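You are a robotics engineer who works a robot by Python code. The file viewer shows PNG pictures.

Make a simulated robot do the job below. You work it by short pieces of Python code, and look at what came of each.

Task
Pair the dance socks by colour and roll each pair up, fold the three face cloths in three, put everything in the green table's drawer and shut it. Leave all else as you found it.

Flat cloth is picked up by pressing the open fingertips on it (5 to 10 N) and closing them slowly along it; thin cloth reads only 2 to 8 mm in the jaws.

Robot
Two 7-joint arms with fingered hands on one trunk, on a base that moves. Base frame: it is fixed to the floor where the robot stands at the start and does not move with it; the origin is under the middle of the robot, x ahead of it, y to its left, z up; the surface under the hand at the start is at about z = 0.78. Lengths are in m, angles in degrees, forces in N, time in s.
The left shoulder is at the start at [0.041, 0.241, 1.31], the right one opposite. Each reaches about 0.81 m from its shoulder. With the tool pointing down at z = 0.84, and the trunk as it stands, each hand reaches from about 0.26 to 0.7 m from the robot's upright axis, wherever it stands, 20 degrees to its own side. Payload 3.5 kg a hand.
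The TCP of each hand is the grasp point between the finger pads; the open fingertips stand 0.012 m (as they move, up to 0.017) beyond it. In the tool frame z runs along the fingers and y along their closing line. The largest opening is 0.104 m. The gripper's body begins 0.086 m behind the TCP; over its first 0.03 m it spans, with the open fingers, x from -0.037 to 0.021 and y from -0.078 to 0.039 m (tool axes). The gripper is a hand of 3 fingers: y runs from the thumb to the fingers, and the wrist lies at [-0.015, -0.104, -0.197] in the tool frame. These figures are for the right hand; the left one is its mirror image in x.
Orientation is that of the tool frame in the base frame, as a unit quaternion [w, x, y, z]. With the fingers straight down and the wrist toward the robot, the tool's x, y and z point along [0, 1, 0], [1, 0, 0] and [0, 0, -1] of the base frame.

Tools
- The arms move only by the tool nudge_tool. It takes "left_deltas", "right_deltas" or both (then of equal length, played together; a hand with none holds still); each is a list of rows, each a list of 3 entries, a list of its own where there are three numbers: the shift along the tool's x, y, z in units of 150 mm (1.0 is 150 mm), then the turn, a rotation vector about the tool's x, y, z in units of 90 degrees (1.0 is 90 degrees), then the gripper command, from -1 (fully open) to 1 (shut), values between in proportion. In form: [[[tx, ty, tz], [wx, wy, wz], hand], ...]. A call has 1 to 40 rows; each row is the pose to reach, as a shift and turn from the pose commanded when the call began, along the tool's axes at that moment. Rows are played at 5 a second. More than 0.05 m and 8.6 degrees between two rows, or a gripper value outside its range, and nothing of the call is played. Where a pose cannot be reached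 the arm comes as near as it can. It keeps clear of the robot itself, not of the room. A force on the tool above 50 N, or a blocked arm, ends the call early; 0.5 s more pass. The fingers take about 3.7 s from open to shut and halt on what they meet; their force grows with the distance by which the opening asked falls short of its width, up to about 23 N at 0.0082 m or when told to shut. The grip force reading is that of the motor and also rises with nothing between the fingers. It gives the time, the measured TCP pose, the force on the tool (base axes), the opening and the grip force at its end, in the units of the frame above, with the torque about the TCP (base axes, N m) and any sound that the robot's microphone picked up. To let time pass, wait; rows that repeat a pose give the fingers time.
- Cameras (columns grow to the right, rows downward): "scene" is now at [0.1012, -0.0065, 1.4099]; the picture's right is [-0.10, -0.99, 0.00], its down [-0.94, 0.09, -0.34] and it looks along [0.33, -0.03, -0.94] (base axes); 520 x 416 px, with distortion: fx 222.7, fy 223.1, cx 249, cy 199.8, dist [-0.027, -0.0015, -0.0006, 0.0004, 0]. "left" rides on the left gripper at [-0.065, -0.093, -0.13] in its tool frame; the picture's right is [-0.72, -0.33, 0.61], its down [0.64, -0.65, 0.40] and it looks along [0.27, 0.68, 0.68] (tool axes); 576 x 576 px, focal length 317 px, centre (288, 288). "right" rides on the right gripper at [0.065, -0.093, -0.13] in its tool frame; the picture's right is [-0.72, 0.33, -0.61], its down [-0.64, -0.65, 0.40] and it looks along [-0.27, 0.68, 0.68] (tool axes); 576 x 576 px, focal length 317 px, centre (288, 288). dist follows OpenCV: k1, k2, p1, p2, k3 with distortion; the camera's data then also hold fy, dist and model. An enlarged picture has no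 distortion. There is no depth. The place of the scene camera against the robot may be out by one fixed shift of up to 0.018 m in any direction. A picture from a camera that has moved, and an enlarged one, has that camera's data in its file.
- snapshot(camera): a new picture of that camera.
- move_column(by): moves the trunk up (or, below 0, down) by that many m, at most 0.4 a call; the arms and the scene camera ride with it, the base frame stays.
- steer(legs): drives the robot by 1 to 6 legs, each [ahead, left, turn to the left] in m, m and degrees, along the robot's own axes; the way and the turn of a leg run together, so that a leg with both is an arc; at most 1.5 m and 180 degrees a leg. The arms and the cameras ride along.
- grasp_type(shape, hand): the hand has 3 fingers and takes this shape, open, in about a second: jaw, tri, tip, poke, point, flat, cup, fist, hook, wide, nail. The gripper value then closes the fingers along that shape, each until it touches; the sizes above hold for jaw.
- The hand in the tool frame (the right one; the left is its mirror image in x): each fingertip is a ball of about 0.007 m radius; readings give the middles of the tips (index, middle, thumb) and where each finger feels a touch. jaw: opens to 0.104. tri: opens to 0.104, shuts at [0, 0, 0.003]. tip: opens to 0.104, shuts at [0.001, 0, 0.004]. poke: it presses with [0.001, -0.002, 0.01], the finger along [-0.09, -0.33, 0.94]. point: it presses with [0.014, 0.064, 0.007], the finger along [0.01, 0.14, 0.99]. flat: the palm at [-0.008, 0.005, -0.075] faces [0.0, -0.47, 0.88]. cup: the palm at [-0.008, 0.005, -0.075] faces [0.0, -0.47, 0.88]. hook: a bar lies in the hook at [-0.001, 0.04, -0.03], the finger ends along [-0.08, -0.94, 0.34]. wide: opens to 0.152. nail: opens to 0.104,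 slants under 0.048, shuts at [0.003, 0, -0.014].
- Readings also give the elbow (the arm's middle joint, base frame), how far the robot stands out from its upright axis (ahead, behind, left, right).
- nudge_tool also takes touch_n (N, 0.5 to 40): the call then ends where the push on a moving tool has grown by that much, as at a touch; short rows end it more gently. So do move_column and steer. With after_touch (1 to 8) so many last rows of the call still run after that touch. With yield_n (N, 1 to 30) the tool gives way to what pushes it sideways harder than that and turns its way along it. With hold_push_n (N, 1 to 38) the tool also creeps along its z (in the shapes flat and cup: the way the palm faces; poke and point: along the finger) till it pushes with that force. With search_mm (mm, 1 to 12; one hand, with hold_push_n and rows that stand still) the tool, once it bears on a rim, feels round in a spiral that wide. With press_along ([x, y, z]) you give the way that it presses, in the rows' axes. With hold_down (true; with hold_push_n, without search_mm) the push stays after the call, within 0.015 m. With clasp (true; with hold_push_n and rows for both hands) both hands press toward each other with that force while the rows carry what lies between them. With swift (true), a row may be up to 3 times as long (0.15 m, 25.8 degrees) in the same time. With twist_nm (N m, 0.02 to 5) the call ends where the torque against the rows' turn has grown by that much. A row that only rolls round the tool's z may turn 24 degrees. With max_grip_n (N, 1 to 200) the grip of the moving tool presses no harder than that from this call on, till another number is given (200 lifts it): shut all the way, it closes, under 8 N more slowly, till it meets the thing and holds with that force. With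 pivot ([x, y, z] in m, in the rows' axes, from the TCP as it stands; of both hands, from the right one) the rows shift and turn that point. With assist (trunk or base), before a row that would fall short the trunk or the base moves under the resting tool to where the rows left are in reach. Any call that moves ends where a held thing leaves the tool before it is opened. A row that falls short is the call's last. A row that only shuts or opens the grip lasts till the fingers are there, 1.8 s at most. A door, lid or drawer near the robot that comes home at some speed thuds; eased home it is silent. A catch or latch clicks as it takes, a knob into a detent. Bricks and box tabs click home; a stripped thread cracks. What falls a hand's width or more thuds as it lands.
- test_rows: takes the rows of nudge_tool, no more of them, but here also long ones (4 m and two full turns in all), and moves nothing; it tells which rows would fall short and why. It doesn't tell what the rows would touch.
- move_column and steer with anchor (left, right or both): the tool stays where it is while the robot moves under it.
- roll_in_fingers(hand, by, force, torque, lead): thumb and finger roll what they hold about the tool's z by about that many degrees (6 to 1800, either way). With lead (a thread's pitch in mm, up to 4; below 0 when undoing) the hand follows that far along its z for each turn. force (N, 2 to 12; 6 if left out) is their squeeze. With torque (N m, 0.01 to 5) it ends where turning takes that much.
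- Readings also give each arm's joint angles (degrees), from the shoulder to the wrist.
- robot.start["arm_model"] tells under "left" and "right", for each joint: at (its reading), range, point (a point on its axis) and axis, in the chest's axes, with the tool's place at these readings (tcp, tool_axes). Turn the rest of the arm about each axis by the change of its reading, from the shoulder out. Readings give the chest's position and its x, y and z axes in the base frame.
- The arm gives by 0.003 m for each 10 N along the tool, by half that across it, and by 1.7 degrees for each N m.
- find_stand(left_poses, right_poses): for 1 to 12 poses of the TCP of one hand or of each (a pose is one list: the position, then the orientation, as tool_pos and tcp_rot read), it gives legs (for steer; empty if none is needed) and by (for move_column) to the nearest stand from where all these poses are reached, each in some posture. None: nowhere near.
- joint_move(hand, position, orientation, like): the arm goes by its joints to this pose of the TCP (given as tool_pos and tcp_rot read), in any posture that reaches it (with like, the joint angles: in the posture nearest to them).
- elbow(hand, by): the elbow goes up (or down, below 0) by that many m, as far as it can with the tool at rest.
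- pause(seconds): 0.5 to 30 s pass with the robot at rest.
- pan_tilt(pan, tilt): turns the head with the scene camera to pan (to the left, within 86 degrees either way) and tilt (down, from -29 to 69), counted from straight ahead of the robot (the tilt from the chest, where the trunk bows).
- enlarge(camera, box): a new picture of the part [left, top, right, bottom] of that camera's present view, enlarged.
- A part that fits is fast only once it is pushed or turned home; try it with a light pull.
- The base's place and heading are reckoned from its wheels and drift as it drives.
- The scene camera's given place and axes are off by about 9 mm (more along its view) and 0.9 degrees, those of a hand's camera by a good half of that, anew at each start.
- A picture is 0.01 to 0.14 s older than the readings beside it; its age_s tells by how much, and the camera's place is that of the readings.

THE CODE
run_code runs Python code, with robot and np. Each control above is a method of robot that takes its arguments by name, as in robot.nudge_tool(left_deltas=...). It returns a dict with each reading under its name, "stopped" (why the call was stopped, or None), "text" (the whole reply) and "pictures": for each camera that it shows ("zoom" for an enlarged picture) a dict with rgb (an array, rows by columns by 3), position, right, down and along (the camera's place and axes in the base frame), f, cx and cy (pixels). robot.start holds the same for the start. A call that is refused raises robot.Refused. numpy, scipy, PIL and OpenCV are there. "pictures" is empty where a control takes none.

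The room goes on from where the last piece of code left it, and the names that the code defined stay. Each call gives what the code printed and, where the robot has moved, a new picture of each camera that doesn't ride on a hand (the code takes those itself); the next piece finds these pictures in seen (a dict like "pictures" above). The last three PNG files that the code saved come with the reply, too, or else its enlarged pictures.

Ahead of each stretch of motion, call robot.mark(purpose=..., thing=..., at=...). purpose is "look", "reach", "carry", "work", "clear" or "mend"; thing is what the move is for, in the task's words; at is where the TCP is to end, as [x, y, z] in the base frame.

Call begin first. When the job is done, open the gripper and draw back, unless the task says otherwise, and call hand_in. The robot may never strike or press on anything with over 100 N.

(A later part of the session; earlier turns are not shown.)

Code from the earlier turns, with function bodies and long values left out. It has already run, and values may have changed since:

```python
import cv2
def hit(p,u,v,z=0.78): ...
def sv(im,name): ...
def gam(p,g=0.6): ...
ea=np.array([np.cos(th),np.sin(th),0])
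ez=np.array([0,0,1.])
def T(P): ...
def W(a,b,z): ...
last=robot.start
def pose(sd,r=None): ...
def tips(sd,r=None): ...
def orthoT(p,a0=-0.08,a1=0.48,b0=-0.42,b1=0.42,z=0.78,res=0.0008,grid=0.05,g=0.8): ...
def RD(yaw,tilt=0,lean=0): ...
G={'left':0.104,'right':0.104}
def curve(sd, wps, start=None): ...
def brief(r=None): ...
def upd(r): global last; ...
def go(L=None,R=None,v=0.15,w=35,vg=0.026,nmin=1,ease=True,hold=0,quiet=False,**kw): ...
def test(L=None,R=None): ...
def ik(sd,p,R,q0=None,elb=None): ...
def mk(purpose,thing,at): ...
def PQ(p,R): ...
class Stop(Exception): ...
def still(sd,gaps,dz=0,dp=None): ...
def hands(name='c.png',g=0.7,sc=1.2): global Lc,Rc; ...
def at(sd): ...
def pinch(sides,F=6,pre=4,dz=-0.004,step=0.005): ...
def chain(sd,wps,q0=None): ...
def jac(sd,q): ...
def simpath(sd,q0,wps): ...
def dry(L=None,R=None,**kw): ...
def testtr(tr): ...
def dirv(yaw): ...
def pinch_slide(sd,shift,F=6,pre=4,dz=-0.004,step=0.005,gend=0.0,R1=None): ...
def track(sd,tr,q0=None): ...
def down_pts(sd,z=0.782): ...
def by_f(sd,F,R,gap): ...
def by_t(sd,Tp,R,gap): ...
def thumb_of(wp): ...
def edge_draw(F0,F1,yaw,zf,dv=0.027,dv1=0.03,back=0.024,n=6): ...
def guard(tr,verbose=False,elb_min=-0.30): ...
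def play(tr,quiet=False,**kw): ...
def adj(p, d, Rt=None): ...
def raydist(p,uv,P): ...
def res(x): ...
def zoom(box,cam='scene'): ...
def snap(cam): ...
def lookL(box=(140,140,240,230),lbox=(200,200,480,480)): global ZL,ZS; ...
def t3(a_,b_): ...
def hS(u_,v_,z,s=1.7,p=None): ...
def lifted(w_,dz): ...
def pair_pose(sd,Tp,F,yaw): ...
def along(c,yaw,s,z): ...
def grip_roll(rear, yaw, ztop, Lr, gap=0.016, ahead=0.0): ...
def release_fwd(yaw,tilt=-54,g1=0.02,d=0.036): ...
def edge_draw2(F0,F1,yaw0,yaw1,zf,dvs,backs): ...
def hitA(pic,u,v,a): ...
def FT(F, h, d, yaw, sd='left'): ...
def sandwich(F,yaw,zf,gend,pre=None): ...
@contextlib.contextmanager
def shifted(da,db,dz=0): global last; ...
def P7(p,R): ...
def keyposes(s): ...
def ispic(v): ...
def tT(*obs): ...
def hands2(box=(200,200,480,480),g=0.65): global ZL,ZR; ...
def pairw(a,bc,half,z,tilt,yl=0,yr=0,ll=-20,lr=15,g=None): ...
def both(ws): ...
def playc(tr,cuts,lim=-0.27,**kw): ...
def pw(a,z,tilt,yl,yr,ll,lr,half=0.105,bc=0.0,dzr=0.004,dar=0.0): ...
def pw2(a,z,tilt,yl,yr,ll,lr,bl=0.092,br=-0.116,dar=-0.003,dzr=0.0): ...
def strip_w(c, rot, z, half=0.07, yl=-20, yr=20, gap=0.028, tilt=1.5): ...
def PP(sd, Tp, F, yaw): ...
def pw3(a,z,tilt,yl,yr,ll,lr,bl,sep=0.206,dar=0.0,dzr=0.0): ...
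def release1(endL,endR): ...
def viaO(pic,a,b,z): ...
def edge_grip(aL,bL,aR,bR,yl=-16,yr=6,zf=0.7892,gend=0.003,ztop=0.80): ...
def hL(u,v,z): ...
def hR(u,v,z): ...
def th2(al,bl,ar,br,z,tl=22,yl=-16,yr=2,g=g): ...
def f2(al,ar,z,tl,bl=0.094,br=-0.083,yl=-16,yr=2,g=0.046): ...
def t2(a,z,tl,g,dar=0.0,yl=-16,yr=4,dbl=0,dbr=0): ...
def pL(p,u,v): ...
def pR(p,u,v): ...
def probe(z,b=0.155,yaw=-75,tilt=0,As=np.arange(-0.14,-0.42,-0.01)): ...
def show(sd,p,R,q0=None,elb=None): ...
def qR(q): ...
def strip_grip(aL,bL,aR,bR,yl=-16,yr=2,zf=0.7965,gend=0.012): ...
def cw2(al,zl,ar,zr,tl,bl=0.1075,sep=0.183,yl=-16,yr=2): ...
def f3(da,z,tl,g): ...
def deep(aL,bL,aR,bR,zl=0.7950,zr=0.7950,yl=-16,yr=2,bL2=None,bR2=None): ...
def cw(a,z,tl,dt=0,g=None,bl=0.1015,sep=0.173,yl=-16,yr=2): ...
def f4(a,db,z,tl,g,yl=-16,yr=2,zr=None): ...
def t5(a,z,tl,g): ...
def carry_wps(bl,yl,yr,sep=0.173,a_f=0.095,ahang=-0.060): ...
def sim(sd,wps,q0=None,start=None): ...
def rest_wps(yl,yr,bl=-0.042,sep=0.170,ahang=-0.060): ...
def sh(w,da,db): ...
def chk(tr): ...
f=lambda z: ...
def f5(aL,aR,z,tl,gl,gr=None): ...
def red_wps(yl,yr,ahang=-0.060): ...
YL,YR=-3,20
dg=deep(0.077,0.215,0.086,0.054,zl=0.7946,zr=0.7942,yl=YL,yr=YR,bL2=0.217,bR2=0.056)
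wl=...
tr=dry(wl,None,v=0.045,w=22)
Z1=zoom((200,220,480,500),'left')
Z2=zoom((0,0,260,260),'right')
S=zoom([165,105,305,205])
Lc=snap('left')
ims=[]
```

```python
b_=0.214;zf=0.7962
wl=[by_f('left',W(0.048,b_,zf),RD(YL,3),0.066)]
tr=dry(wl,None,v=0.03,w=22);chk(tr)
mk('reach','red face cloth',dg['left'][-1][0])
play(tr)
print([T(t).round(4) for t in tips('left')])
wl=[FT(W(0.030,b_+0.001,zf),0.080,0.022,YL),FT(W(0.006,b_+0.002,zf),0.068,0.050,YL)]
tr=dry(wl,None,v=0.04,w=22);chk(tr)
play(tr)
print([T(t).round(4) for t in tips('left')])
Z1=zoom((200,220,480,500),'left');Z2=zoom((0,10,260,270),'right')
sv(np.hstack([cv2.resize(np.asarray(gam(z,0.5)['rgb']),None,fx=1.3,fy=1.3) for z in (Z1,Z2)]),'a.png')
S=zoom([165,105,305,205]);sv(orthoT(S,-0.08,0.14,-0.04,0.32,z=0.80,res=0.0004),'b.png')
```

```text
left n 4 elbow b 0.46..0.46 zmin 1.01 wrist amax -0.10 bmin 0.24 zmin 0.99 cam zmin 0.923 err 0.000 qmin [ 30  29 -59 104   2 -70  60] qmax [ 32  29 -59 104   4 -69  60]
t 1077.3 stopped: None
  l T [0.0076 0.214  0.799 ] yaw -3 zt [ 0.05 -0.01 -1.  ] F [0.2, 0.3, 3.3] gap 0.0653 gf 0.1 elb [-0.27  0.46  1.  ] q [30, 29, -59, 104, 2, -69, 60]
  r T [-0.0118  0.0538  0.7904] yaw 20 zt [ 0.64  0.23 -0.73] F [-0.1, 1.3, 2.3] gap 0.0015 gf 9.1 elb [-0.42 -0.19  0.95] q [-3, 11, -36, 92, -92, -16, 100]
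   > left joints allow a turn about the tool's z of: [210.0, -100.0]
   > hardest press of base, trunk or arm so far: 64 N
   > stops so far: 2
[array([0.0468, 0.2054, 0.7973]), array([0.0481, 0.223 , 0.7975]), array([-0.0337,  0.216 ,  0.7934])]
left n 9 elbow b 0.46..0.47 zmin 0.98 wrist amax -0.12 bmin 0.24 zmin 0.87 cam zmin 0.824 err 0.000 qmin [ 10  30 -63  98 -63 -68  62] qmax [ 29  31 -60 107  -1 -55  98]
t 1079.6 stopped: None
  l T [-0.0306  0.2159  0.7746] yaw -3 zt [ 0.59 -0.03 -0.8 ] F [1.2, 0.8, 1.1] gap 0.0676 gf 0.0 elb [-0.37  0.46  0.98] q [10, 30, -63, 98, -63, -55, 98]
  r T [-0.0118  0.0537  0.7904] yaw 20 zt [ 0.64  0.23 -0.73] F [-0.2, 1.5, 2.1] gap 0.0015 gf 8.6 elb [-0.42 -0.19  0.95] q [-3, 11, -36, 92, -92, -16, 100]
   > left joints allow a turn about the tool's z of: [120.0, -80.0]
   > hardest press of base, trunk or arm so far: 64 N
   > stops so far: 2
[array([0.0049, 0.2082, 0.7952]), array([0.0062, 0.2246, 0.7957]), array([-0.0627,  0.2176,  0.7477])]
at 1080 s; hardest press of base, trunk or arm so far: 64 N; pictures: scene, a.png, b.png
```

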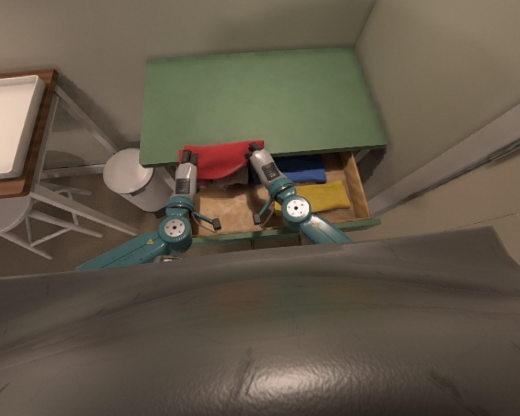

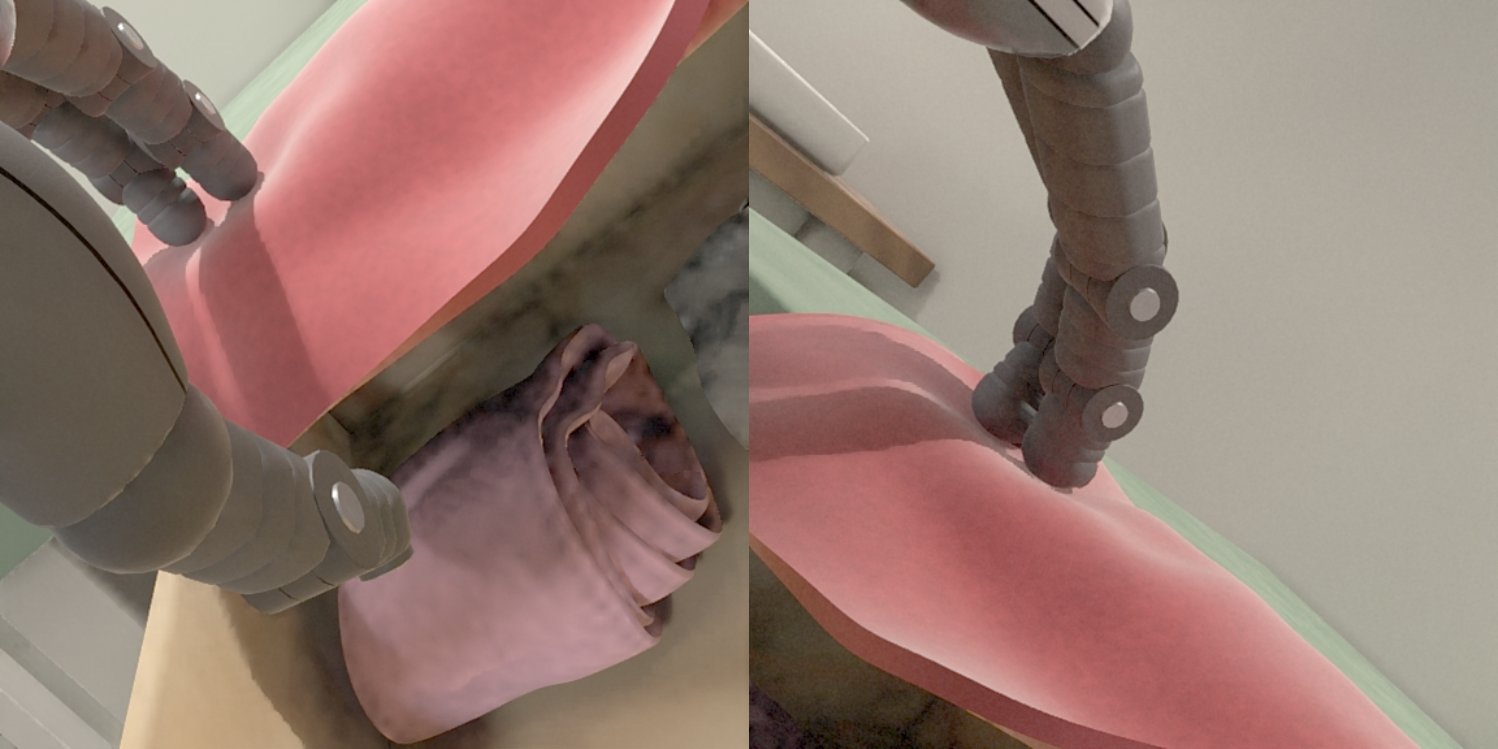

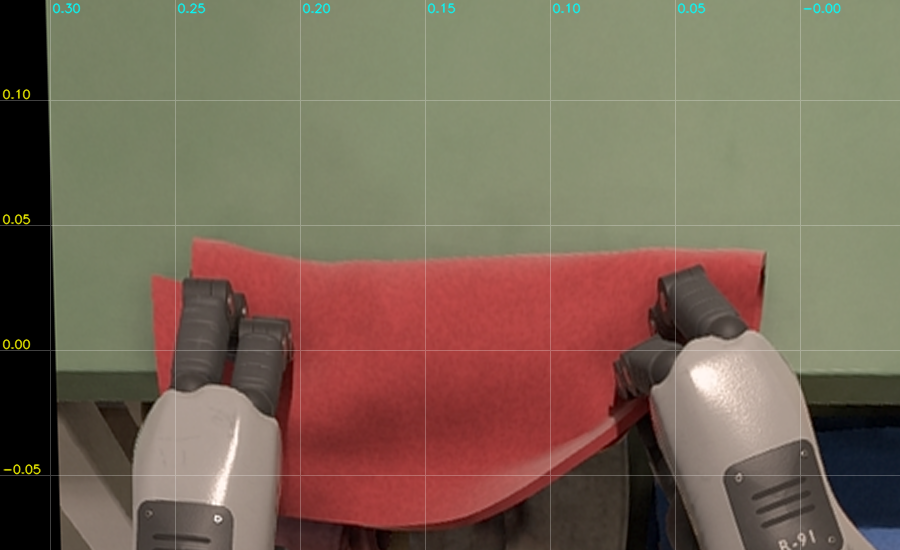

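```python
k=Z1['rgb'].shape[1]/749
for z in (0.78,0.77,0.76,0.75): print(z,T(hit(Z1,345*k,398*k,z)).round(3),T(hit(viaO(S,-0.067,0.2,0.80)[0],*viaO(S,-0.067,0.2,0.80)[1:],z)).round(3))
b_=0.214
wl=[FT(W(0.004,b_,zf),0.042,0.048,YL),FT(W(0.003,b_,zf),0.029,0.032,YL)]
p,R,g=by_f('left',W(0.0,b_,zf+0.001),RD(YL,46),0.012);wl.append((p,R,0.0))
tr=dry(wl,None,v=0.05,w=25);tr['left']+=[tr['left'][-1]]*2;chk(tr)
play(tr,max_grip_n=9)
print([T(t).round(4) for s in('left','right') for t in tips(s)])
hands(g=0.55)
S=zoom([165,105,305,205]);sv(orthoT(S,-0.10,0.12,-0.04,0.32,z=0.80,res=0.0004),'b.png')
```

```text
0.78 [-0.097  0.194  0.78 ] [-0.057  0.204  0.78 ]
0.77 [-0.075  0.201  0.77 ] [-0.052  0.206  0.77 ]
0.76 [-0.053  0.209  0.76 ] [-0.047  0.208  0.76 ]
0.75 [-0.031  0.216  0.75 ] [-0.043  0.21   0.75 ]
left n 15 elbow b 0.44..0.46 zmin 0.97 wrist amax -0.23 bmin 0.24 zmin 0.83 cam zmin 0.791 err 0.000 qmin [ 10  26 -66  86 -84 -59 101] qmax [ 11  29 -63  97 -66 -55 117]
t 1083.5 stopped: None
  l T [-0.0115  0.213   0.7899] yaw -3 zt [ 0.72 -0.03 -0.69] F [0.8, 1.3, -0.2] gap 0.0158 gf 8.3 elb [-0.36  0.45  0.97] q [11, 27, -63, 92, -78, -56, 109]
  r T [-0.0118  0.0538  0.7904] yaw 20 zt [ 0.64  0.23 -0.73] F [0.1, 1.1, 2.3] gap 0.0015 gf 9.2 elb [-0.42 -0.19  0.95] q [-3, 11, -36, 92, -93, -16, 100]
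   > left_mean force: [0.88, 1.33, -0.45]
   > right_mean force: [-0.13, 1.26, 2.27]
   > left joints allow a turn about the tool's z of: [130.0, -80.0]
   > hardest press of base, trunk or arm so far: 64 N
   > stops so far: 2
[array([-0.001 ,  0.2066,  0.7975]), array([0.0009, 0.2232, 0.7978]), array([-0.0181,  0.2127,  0.7821]), array([-0.0061,  0.0639,  0.7916]), array([0.0029, 0.0472, 0.7946]), array([-0.0173,  0.053 ,  0.7799])]
at 1083 s; hardest press of base, trunk or arm so far: 64 N; pictures: scene, c.png, b.png
```

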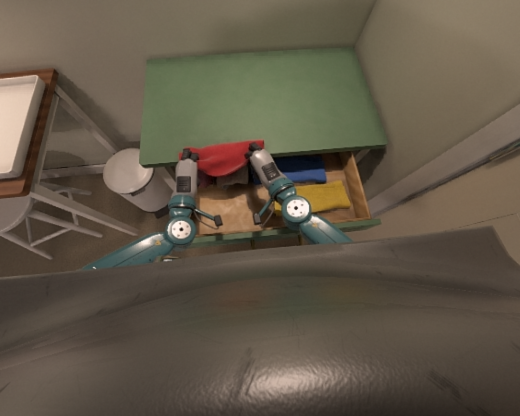

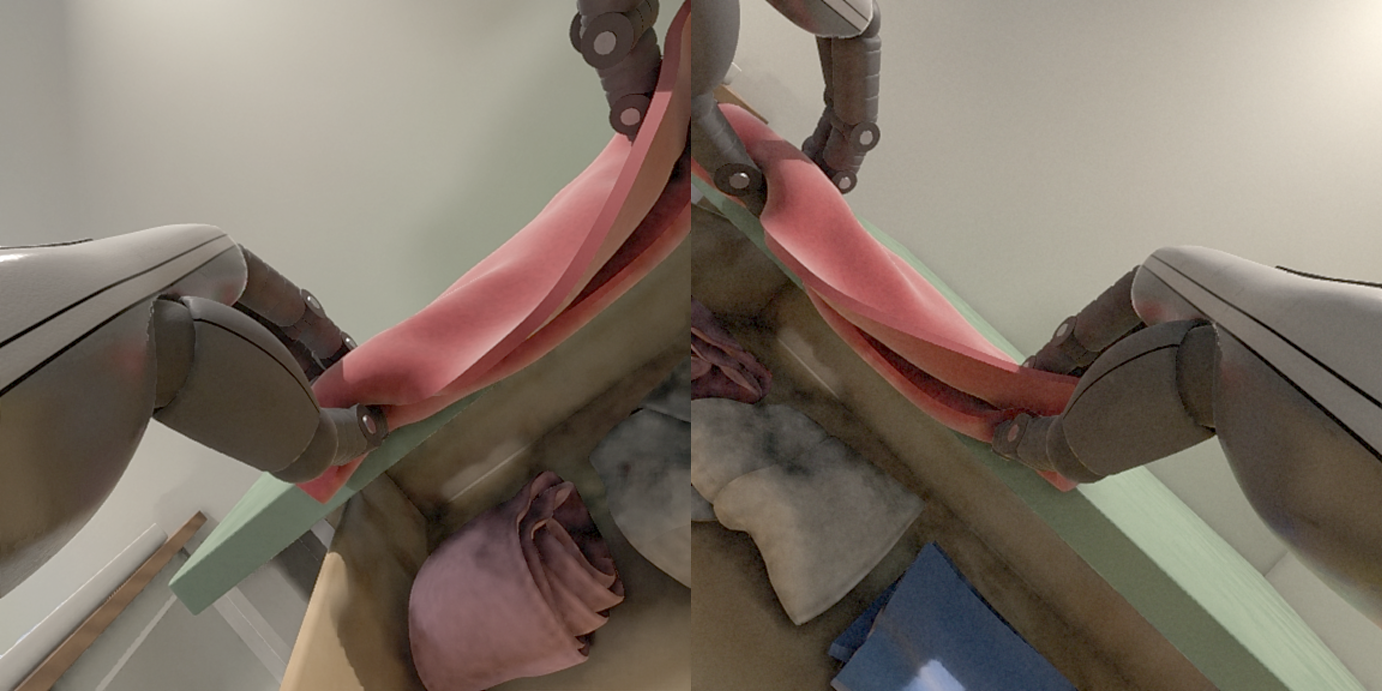

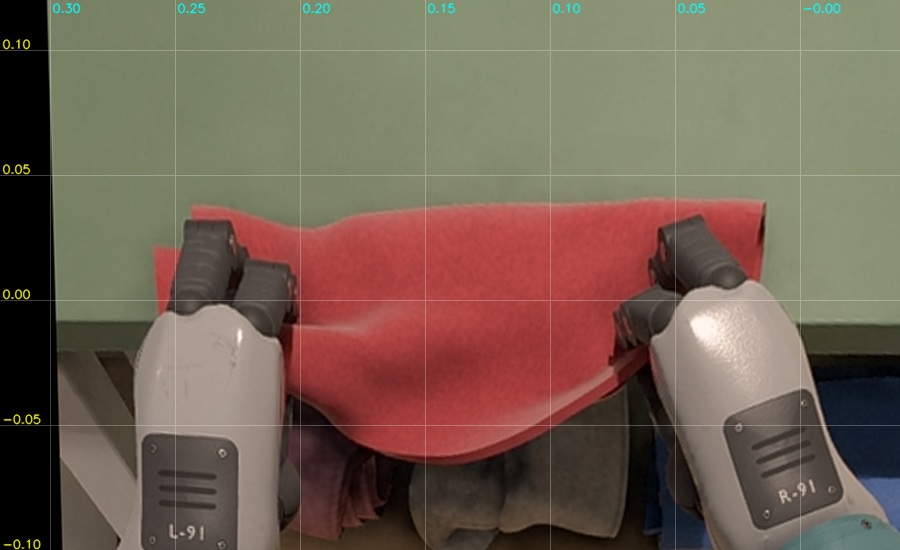

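```python
kw=dict(bl=0.216,sep=0.162,yl=YL,yr=YR)
Lw,Rw=both([cw(-0.030,0.802,45,-2,**kw),cw(-0.060,0.802,42,-1,**kw),cw(-0.072,0.780,36,**kw),cw(-0.074,0.756,30,**kw)])
tr=dry(Lw,Rw,v=0.075,w=22);chk(tr)
print(len(tr['right']),[ (x[0][4:].round().astype(int).tolist(),float(x[1][1].round(2))) for x in track('right',tr['right'])])
mk('carry','red face cloth',W(-0.124,0.216,0.701))
playc(tr,[5],lim=-0.275)
S=zoom([165,130,305,240]);sv(orthoT(S,-0.22,0.05,-0.06,0.32,z=0.70,res=0.0004),'b.png');hands(g=0.55)
```

```text
left n 8 elbow b 0.46..0.47 zmin 0.97 wrist amax -0.23 bmin 0.24 zmin 0.86 cam zmin 0.819 err 0.000 qmin [  4  28 -64  94 -77 -59  94] qmax [ 10  32 -63 105 -59 -56 107]
right n 8 elbow b -0.21..-0.19 zmin 0.95 wrist amax -0.21 bmin -0.03 zmin 0.87 cam zmin 0.822 err 0.000 qmin [-12  11 -42  94 -90 -26  66] qmax [ -5  16 -34 102 -56 -15  96]
8 [([-90, -16, 96], -0.19), ([-87, -15, 92], -0.19), ([-84, -16, 88], -0.19), ([-81, -17, 84], -0.19), ([-73, -19, 77], -0.2), ([-67, -21, 73], -0.2), ([-59, -24, 68], -0.21), ([-56, -26, 66], -0.21)]
elbow -0.206 [-11, 15, -38, 102, -72, -21, 78]
elbow -0.21 [-7, 16, -42, 99, -57, -26, 68]
t 1086.1 stopped: None
  l T [-0.0738  0.2155  0.757 ] yaw -3 zt [ 0.5  -0.03 -0.86] F [0.5, 0.9, -0.2] gap 0.0115 gf 9.3 elb [-0.39  0.47  0.98] q [5, 31, -63, 102, -59, -56, 94]
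  r T [-0.0734  0.0538  0.7565] yaw 20 zt [ 0.47  0.17 -0.86] F [-0.1, 2.1, -0.8] gap 0.0008 gf 8.4 elb [-0.44 -0.21  0.96] q [-7, 16, -42, 99, -57, -26, 68]
   > left joints allow a turn about the tool's z of: [120.0, -80.0]
   > right joints allow a turn about the tool's z of: [30.0, -110.0]
   > hardest press of base, trunk or arm so far: 64 N
   > stops so far: 2
at 1086 s; hardest press of base, trunk or arm so far: 64 N; pictures: scene, b.png, c.png
```

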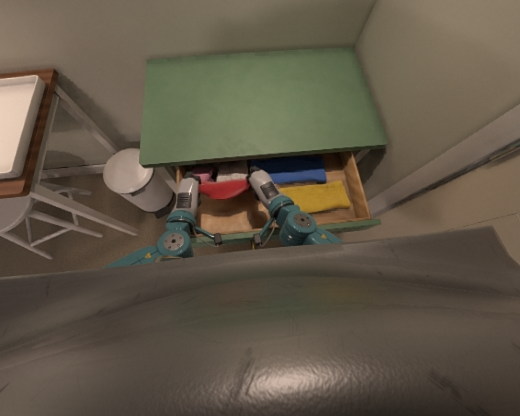

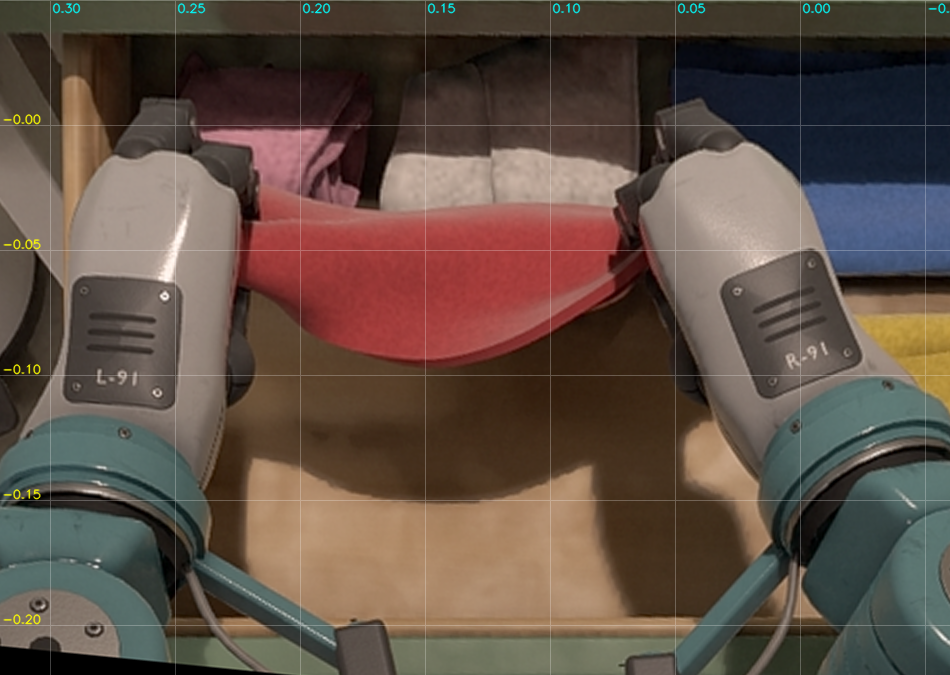

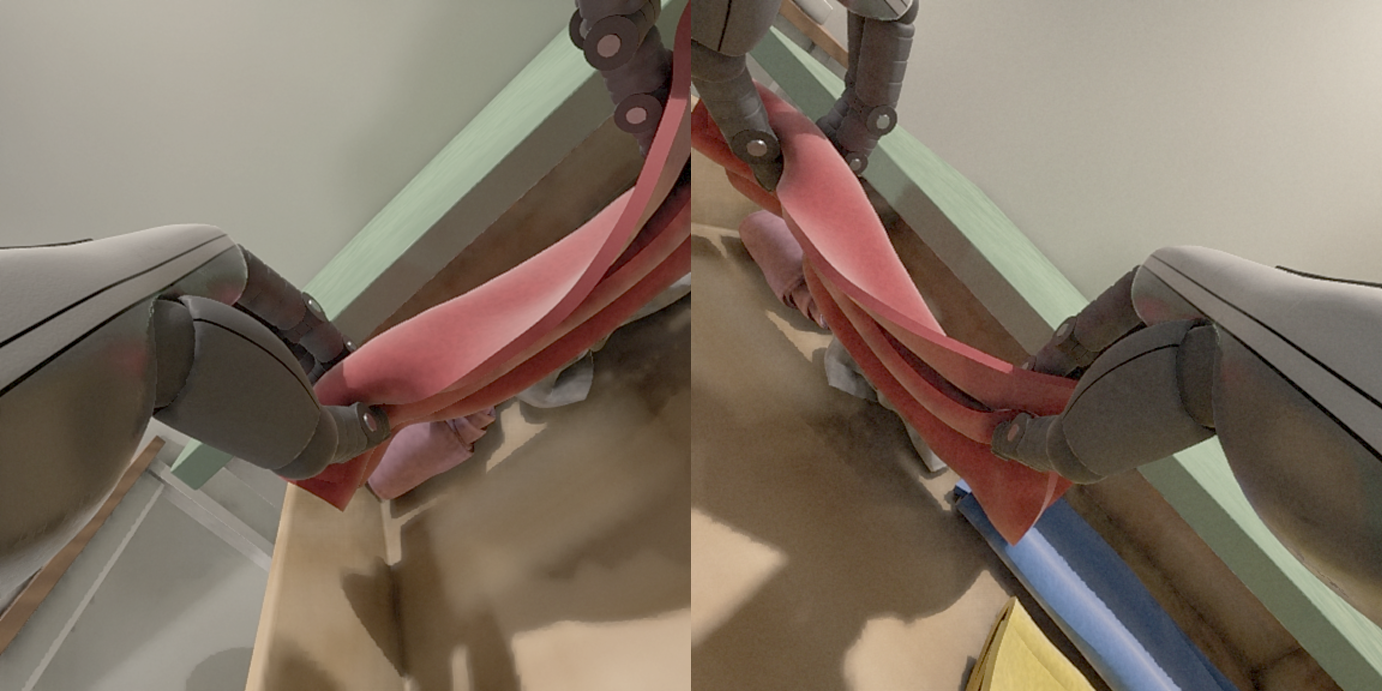

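```python
Lw,Rw=both([cw(-0.090,0.738,24,**kw),cw(-0.108,0.720,18,**kw),cw(-0.118,0.707,13,**kw),cw(-0.122,0.699,11,**kw)])
tr=dry(Lw,Rw,v=0.055,w=20);chk(tr)
print(len(tr['right']),[ (x[0][4:].round().astype(int).tolist(),float(x[1][1].round(2))) for x in track('right',tr['right'])])
playc(tr,[4],lim=-0.275)
print([T(t).round(4) for s in('left','right') for t in tips(s)])
S=zoom([165,130,305,240]);sv(orthoT(S,-0.22,0.05,-0.06,0.32,z=0.69,res=0.0004),'b.png');hands(g=0.55)
```

```text
left n 8 elbow b 0.47..0.47 zmin 0.98 wrist amax -0.26 bmin 0.24 zmin 0.87 cam zmin 0.809 err 0.000 qmin [  5  31 -64 101 -58 -57  82] qmax [  6  31 -63 103 -36 -56  93]
right n 8 elbow b -0.22..-0.21 zmin 0.96 wrist amax -0.25 bmin -0.02 zmin 0.87 cam zmin 0.809 err 0.000 qmin [ -6  17 -52  97 -55 -42  52] qmax [ -1  19 -43  99 -31 -27  66]
8 [([-55, -27, 66], -0.21), ([-50, -30, 63], -0.22), ([-46, -32, 61], -0.22), ([-43, -34, 59], -0.22), ([-40, -36, 57], -0.22), ([-36, -39, 55], -0.22), ([-32, -41, 53], -0.22), ([-31, -42, 52], -0.22)]
elbow -0.219 [-5, 18, -47, 99, -43, -34, 59]
elbow -0.218 [-1, 18, -51, 97, -30, -42, 51]
t 1088.9 stopped: None
  l T [-0.1218  0.2161  0.6991] yaw -3 zt [ 0.19 -0.01 -0.98] F [0.5, 0.5, 1.1] gap 0.0115 gf 9.0 elb [-0.38  0.47  0.98] q [6, 31, -64, 101, -36, -57, 82]
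  r T [-0.1222  0.0543  0.6994] yaw 20 zt [ 0.17  0.06 -0.98] F [0.4, 0.9, 0.1] gap 0.0004 gf 9.2 elb [-0.41 -0.22  0.96] q [-1, 18, -51, 97, -30, -42, 51]
   > left joints allow a turn about the tool's z of: [110.0, -70.0]
   > right joints allow a turn about the tool's z of: [30.0, -90.0]
   > hardest press of base, trunk or arm so far: 64 N
   > stops so far: 2
[array([-0.1121,  0.2093,  0.6984]), array([-0.1105,  0.2264,  0.6979]), array([-0.1312,  0.2156,  0.6944]), array([-0.1182,  0.0634,  0.6954]), array([-0.1104,  0.0469,  0.698 ]), array([-0.1331,  0.0511,  0.693 ])]
at 1089 s; hardest press of base, trunk or arm so far: 64 N; pictures: scene, b.png, c.png
```

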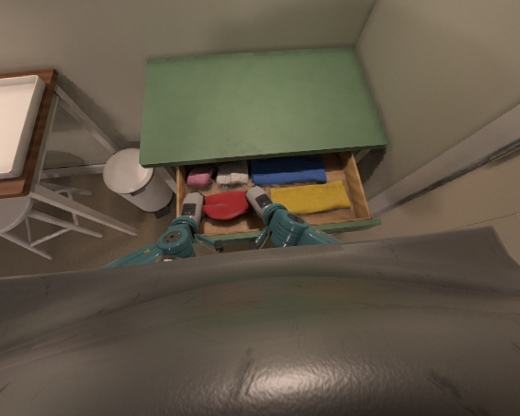

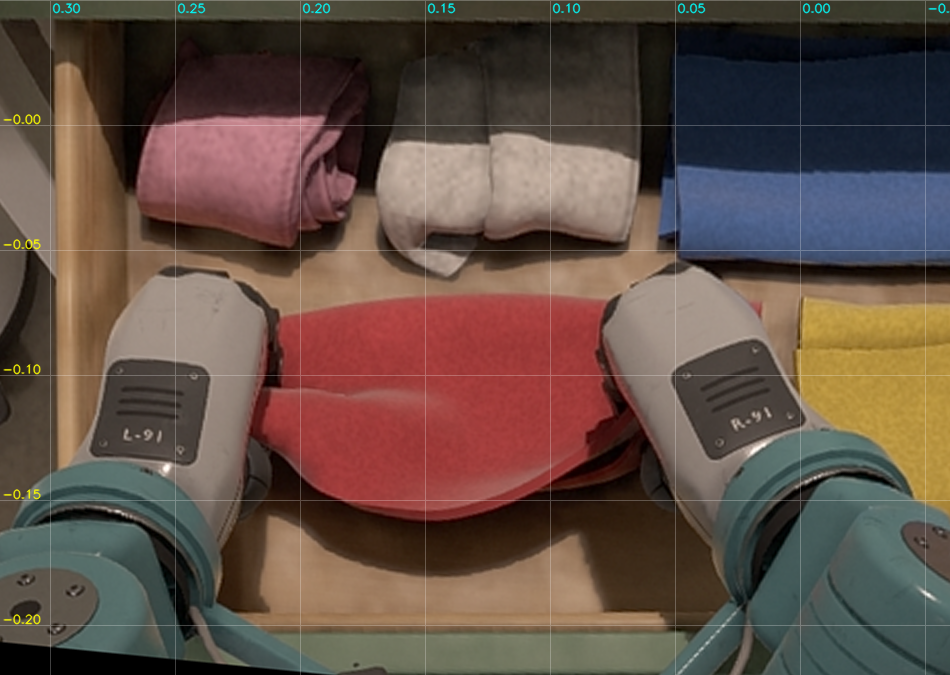

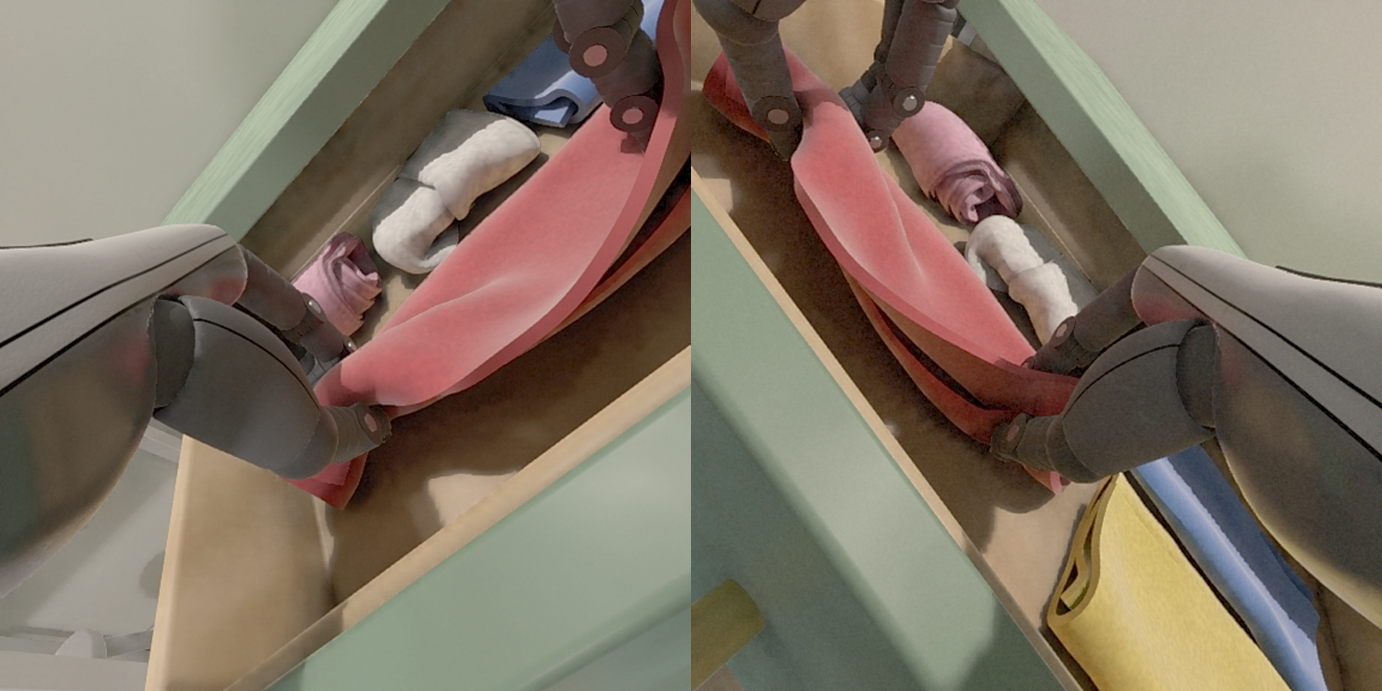

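```python
fl,fr=T(tips('left')[:2].mean(0)),T(tips('right')[:2].mean(0));print(fl,fr)
G['left']=0.010;G['right']=0.004
Lw,Rw=both([f5(-0.109,-0.112,0.696,6,0.026,0.024),f5(-0.107,-0.109,0.6935,2,0.044)])
tr=dry(Lw,Rw,v=0.05,w=20);chk(tr)
for sd in tr: tr[sd]+=[tr[sd][-1]]*1
mk('clear','red face cloth',Lw[-1][0])
play(tr)
print([T(t).round(4) for s in('left','right') for t in tips(s)])
S=zoom([165,130,305,240]);sv(orthoT(S,-0.22,0.05,-0.06,0.32,z=0.69,res=0.0004),'b.png');hands(g=0.55)
```

```text
[-0.11132723  0.21785496  0.69815598] [-0.11427787  0.05517872  0.69669474]
left n 9 elbow b 0.47..0.47 zmin 0.98 wrist amax -0.25 bmin 0.24 zmin 0.87 cam zmin 0.810 err 0.000 qmin [  6  31 -64 102 -35 -61  75] qmax [  9  32 -64 104 -22 -57  82]
right n 9 elbow b -0.22..-0.22 zmin 0.96 wrist amax -0.24 bmin -0.01 zmin 0.88 cam zmin 0.811 err 0.000 qmin [ -1  18 -53  98 -29 -51  45] qmax [  1  19 -51 100 -19 -43  51]
t 1091.3 stopped: None
  l T [-0.1358  0.2172  0.6967] yaw -3 zt [ 0.04  0.   -1.  ] F [0.7, -0.3, 1.1] gap 0.0399 gf 4.6 elb [-0.37  0.47  0.98] q [8, 31, -64, 104, -23, -62, 75]
  r T [-0.1378  0.0475  0.6959] yaw 20 zt [ 0.04  0.01 -1.  ] F [-0.1, 0.9, 0.9] gap 0.0449 gf 0.0 elb [-0.4  -0.22  0.96] q [2, 20, -54, 100, -19, -51, 46]
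   > left joints allow a turn about the tool's z of: [90.0, -70.0]
   > right joints allow a turn about the tool's z of: [40.0, -70.0]
   > hardest press of base, trunk or arm so far: 64 N
   > stops so far: 2
[array([-0.1086,  0.2099,  0.6942]), array([-0.1051,  0.2267,  0.6952]), array([-0.1539,  0.2175,  0.6942]), array([-0.1126,  0.0633,  0.6928]), array([-0.1047,  0.0479,  0.6925]), array([-0.1659,  0.0377,  0.6913])]
at 1091 s; hardest press of base, trunk or arm so far: 64 N; pictures: scene, b.png, c.png
```

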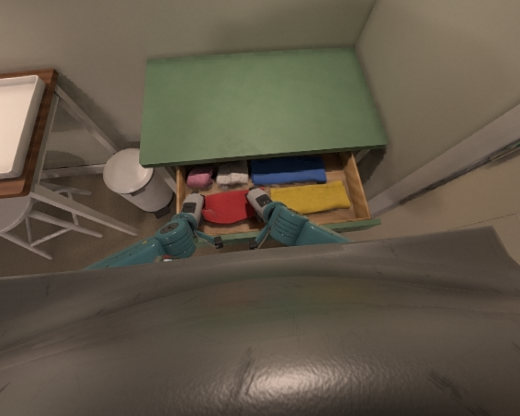

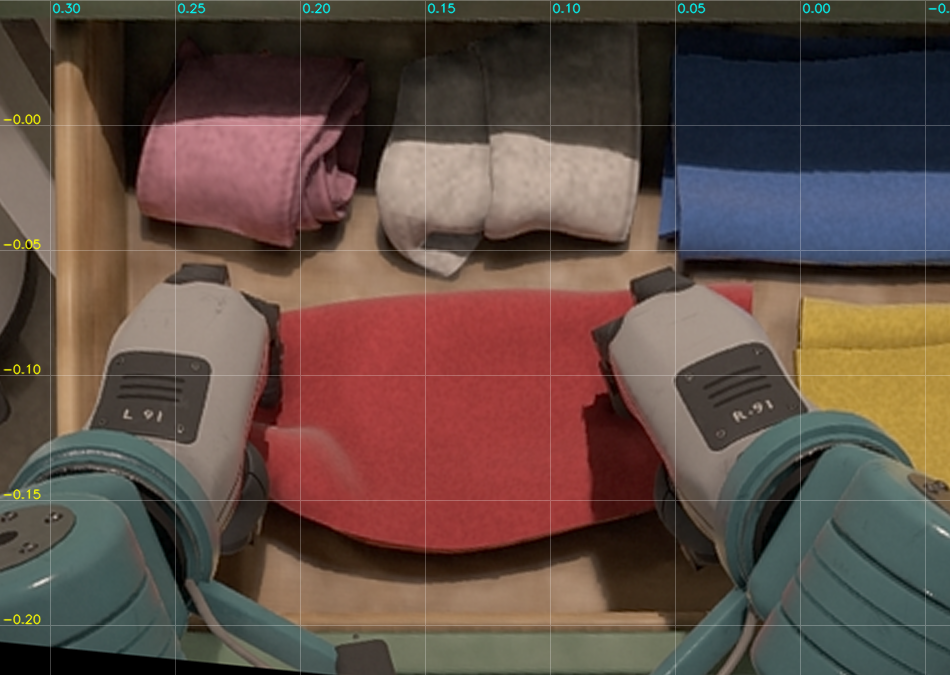

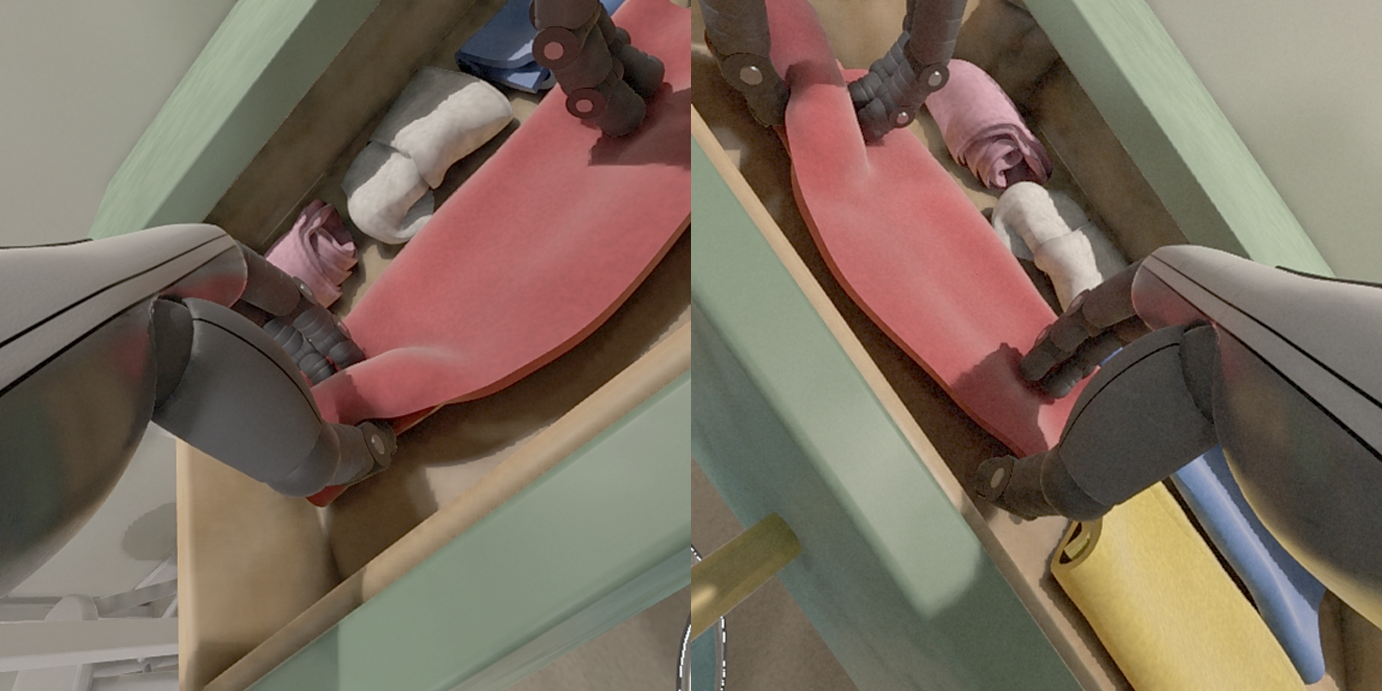

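```python
print(last['text'])
r=robot.snapshot(camera='left');print([k for k in r.keys()]);print(r['text'][:900])
Z1=zoom((180,270,400,490),'left');Z2=zoom((0,0,180,180),'right')
sv(np.hstack([cv2.resize(np.asarray(gam(z,0.45)['rgb']),None,fx=1.3,fy=1.3) for z in (Z1,Z2)]),'a.png')
```

```text
t: 1091.3
left_tool_pos: [0.1868, 0.1762, 0.6967]
left_tcp_rot: [0.015, 0.783, 0.622, 0.014]
left_contact_force: [0.7, -0.3, 1.1]
left_ft_torque: [0.04, 0.09, -0.02]
left_finger_gap: 0.0399
left_grasp_force: 4.6
left_shape: jaw
left_fingertips: [[-0.006, 0.0274, 0.0036], [0.011, 0.0301, 0.0028], [-0.0006, -0.0182, 0.0018]]
left_joint angles: [8.3, 31.2, -64.1, 104.0, -22.8, -61.6, 74.7]
left_elbow: [-0.003, 0.468, 0.979]
right_tool_pos: [0.1545, 0.0096, 0.6959]
right_tcp_rot: [0.013, 0.645, 0.764, 0.015]
right_contact_force: [-0.1, 0.9, 0.9]
right_ft_torque: [-0.1, 0.04, -0.11]
right_finger_gap: 0.0449
right_grasp_force: 0.0
right_shape: jaw
right_fingertips: [[0.0063, 0.0289, 0.0042], [-0.0109, 0.0311, 0.0046], [0.0004, -0.0299, 0.0034]]
right_joint angles: [1.9, 19.5, -53.8, 99.7, -19.0, -51.4, 46.3]
right_elbow: [-0.15, -0.211, 0.956]
left joints allow a turn about the tool's z of: [90.0, -70.0]
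right joints allow a turn about the tool's z of: [40.0, -70.0]
trunk travel left (down, up): [-0.345, 0.409]
robot x, y, heading: [-0.1471, 0.1105, -10.0]
stands out: [0.38, 0.24, 0.44, 0.39]
chest position: [-0.1133, 0.1066, 1.2509]
chest axes: [[0.9802, -0.1739, -0.0942], [0.1747, 0.9846, 0.0], [0.0928, -0.0165, 0.9956]]
head pan, tilt: [-5.8, 70.4]
hardest press of base, trunk or arm so far: 64 N
stops so far: 2
['stopped', 'text', 'taken', 'pictures']
taken
at 1091 s; hardest press of base, trunk or arm so far: 64 N; pictures: a.png
```

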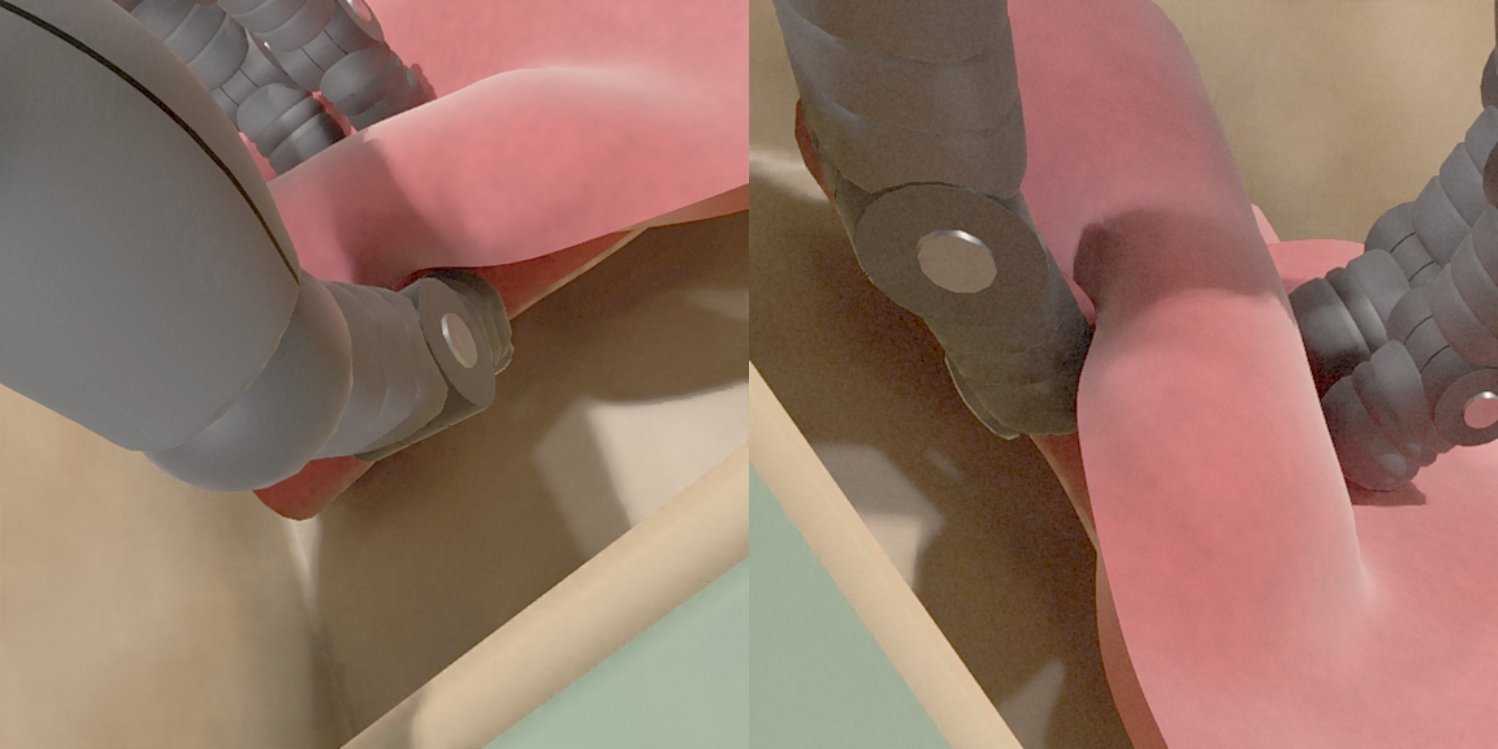

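```python
pl,_=pose('left');pr,_=pose('right')
G['left']=0.044
Lw=[(pl+0.008*ez,RD(YL,1),0.052),(pl+0.036*ez+0.002*ea,RD(YL,1),0.052),(W(-0.125,0.19,0.755),RD(-5,2),0.04)]
Rw=[(pr+0.008*ez,RD(YR,2),0.046),(pr+0.045*ez,RD(YR,3),0.046),(W(-0.12,0.0,0.815),RD(12,8),0.04)]
tr=dry(Lw,Rw,v=[0.025,0.07,0.13],w=22);chk(tr)
play(tr)
print([T(t).round(4) for s in('left','right') for t in tips(s)])
S=zoom([165,130,305,240]);sv(orthoT(S,-0.22,0.05,-0.06,0.32,z=0.69,res=0.0004),'b.png');hands(g=0.55)
sv(orthoT(Lc,-0.22,0.05,-0.06,0.32,z=0.69,res=0.0004),'a.png')
```

```text
left n 9 elbow b 0.47..0.48 zmin 0.98 wrist amax -0.23 bmin 0.21 zmin 0.89 cam zmin 0.825 err 0.000 qmin [  9  30 -64 105 -22 -72  67] qmax [ 12  34 -63 114 -17 -62  74]
right n 9 elbow b -0.27..-0.22 zmin 0.96 wrist amax -0.24 bmin -0.04 zmin 0.89 cam zmin 0.824 err 0.000 qmin [ -2  20 -54 100 -19 -68  44] qmax [  2  27 -47 126 -17 -52  46]
t 1093.7 stopped: None
  l T [-0.1253  0.1902  0.754 ] yaw -5 zt [ 0.03 -0.01 -1.  ] F [0.2, 0.4, 0.5] gap 0.0405 gf 0.0 elb [-0.36  0.47  0.98] q [12, 30, -64, 114, -16, -72, 68]
  r T [-1.192e-01 -2.000e-04  8.151e-01] yaw 12 zt [ 0.13  0.02 -0.99] F [-0.4, 1.2, -0.4] gap 0.0407 gf 0.1 elb [-0.41 -0.27  0.97] q [-1, 28, -47, 126, -18, -68, 46]
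   > left joints allow a turn about the tool's z of: [80.0, -70.0]
   > right joints allow a turn about the tool's z of: [50.0, -300.0]
   > hardest press of base, trunk or arm so far: 64 N
   > stops so far: 2
[array([-0.0984,  0.182 ,  0.7512]), array([-0.0966,  0.1986,  0.7507]), array([-0.1519,  0.1927,  0.7509]), array([-0.0942,  0.0117,  0.8152]), array([-0.0908, -0.0054,  0.8143]), array([-0.1451, -0.0054,  0.8085])]
at 1094 s; hardest press of base, trunk or arm so far: 64 N; pictures: scene, b.png, c.png, a.png
```

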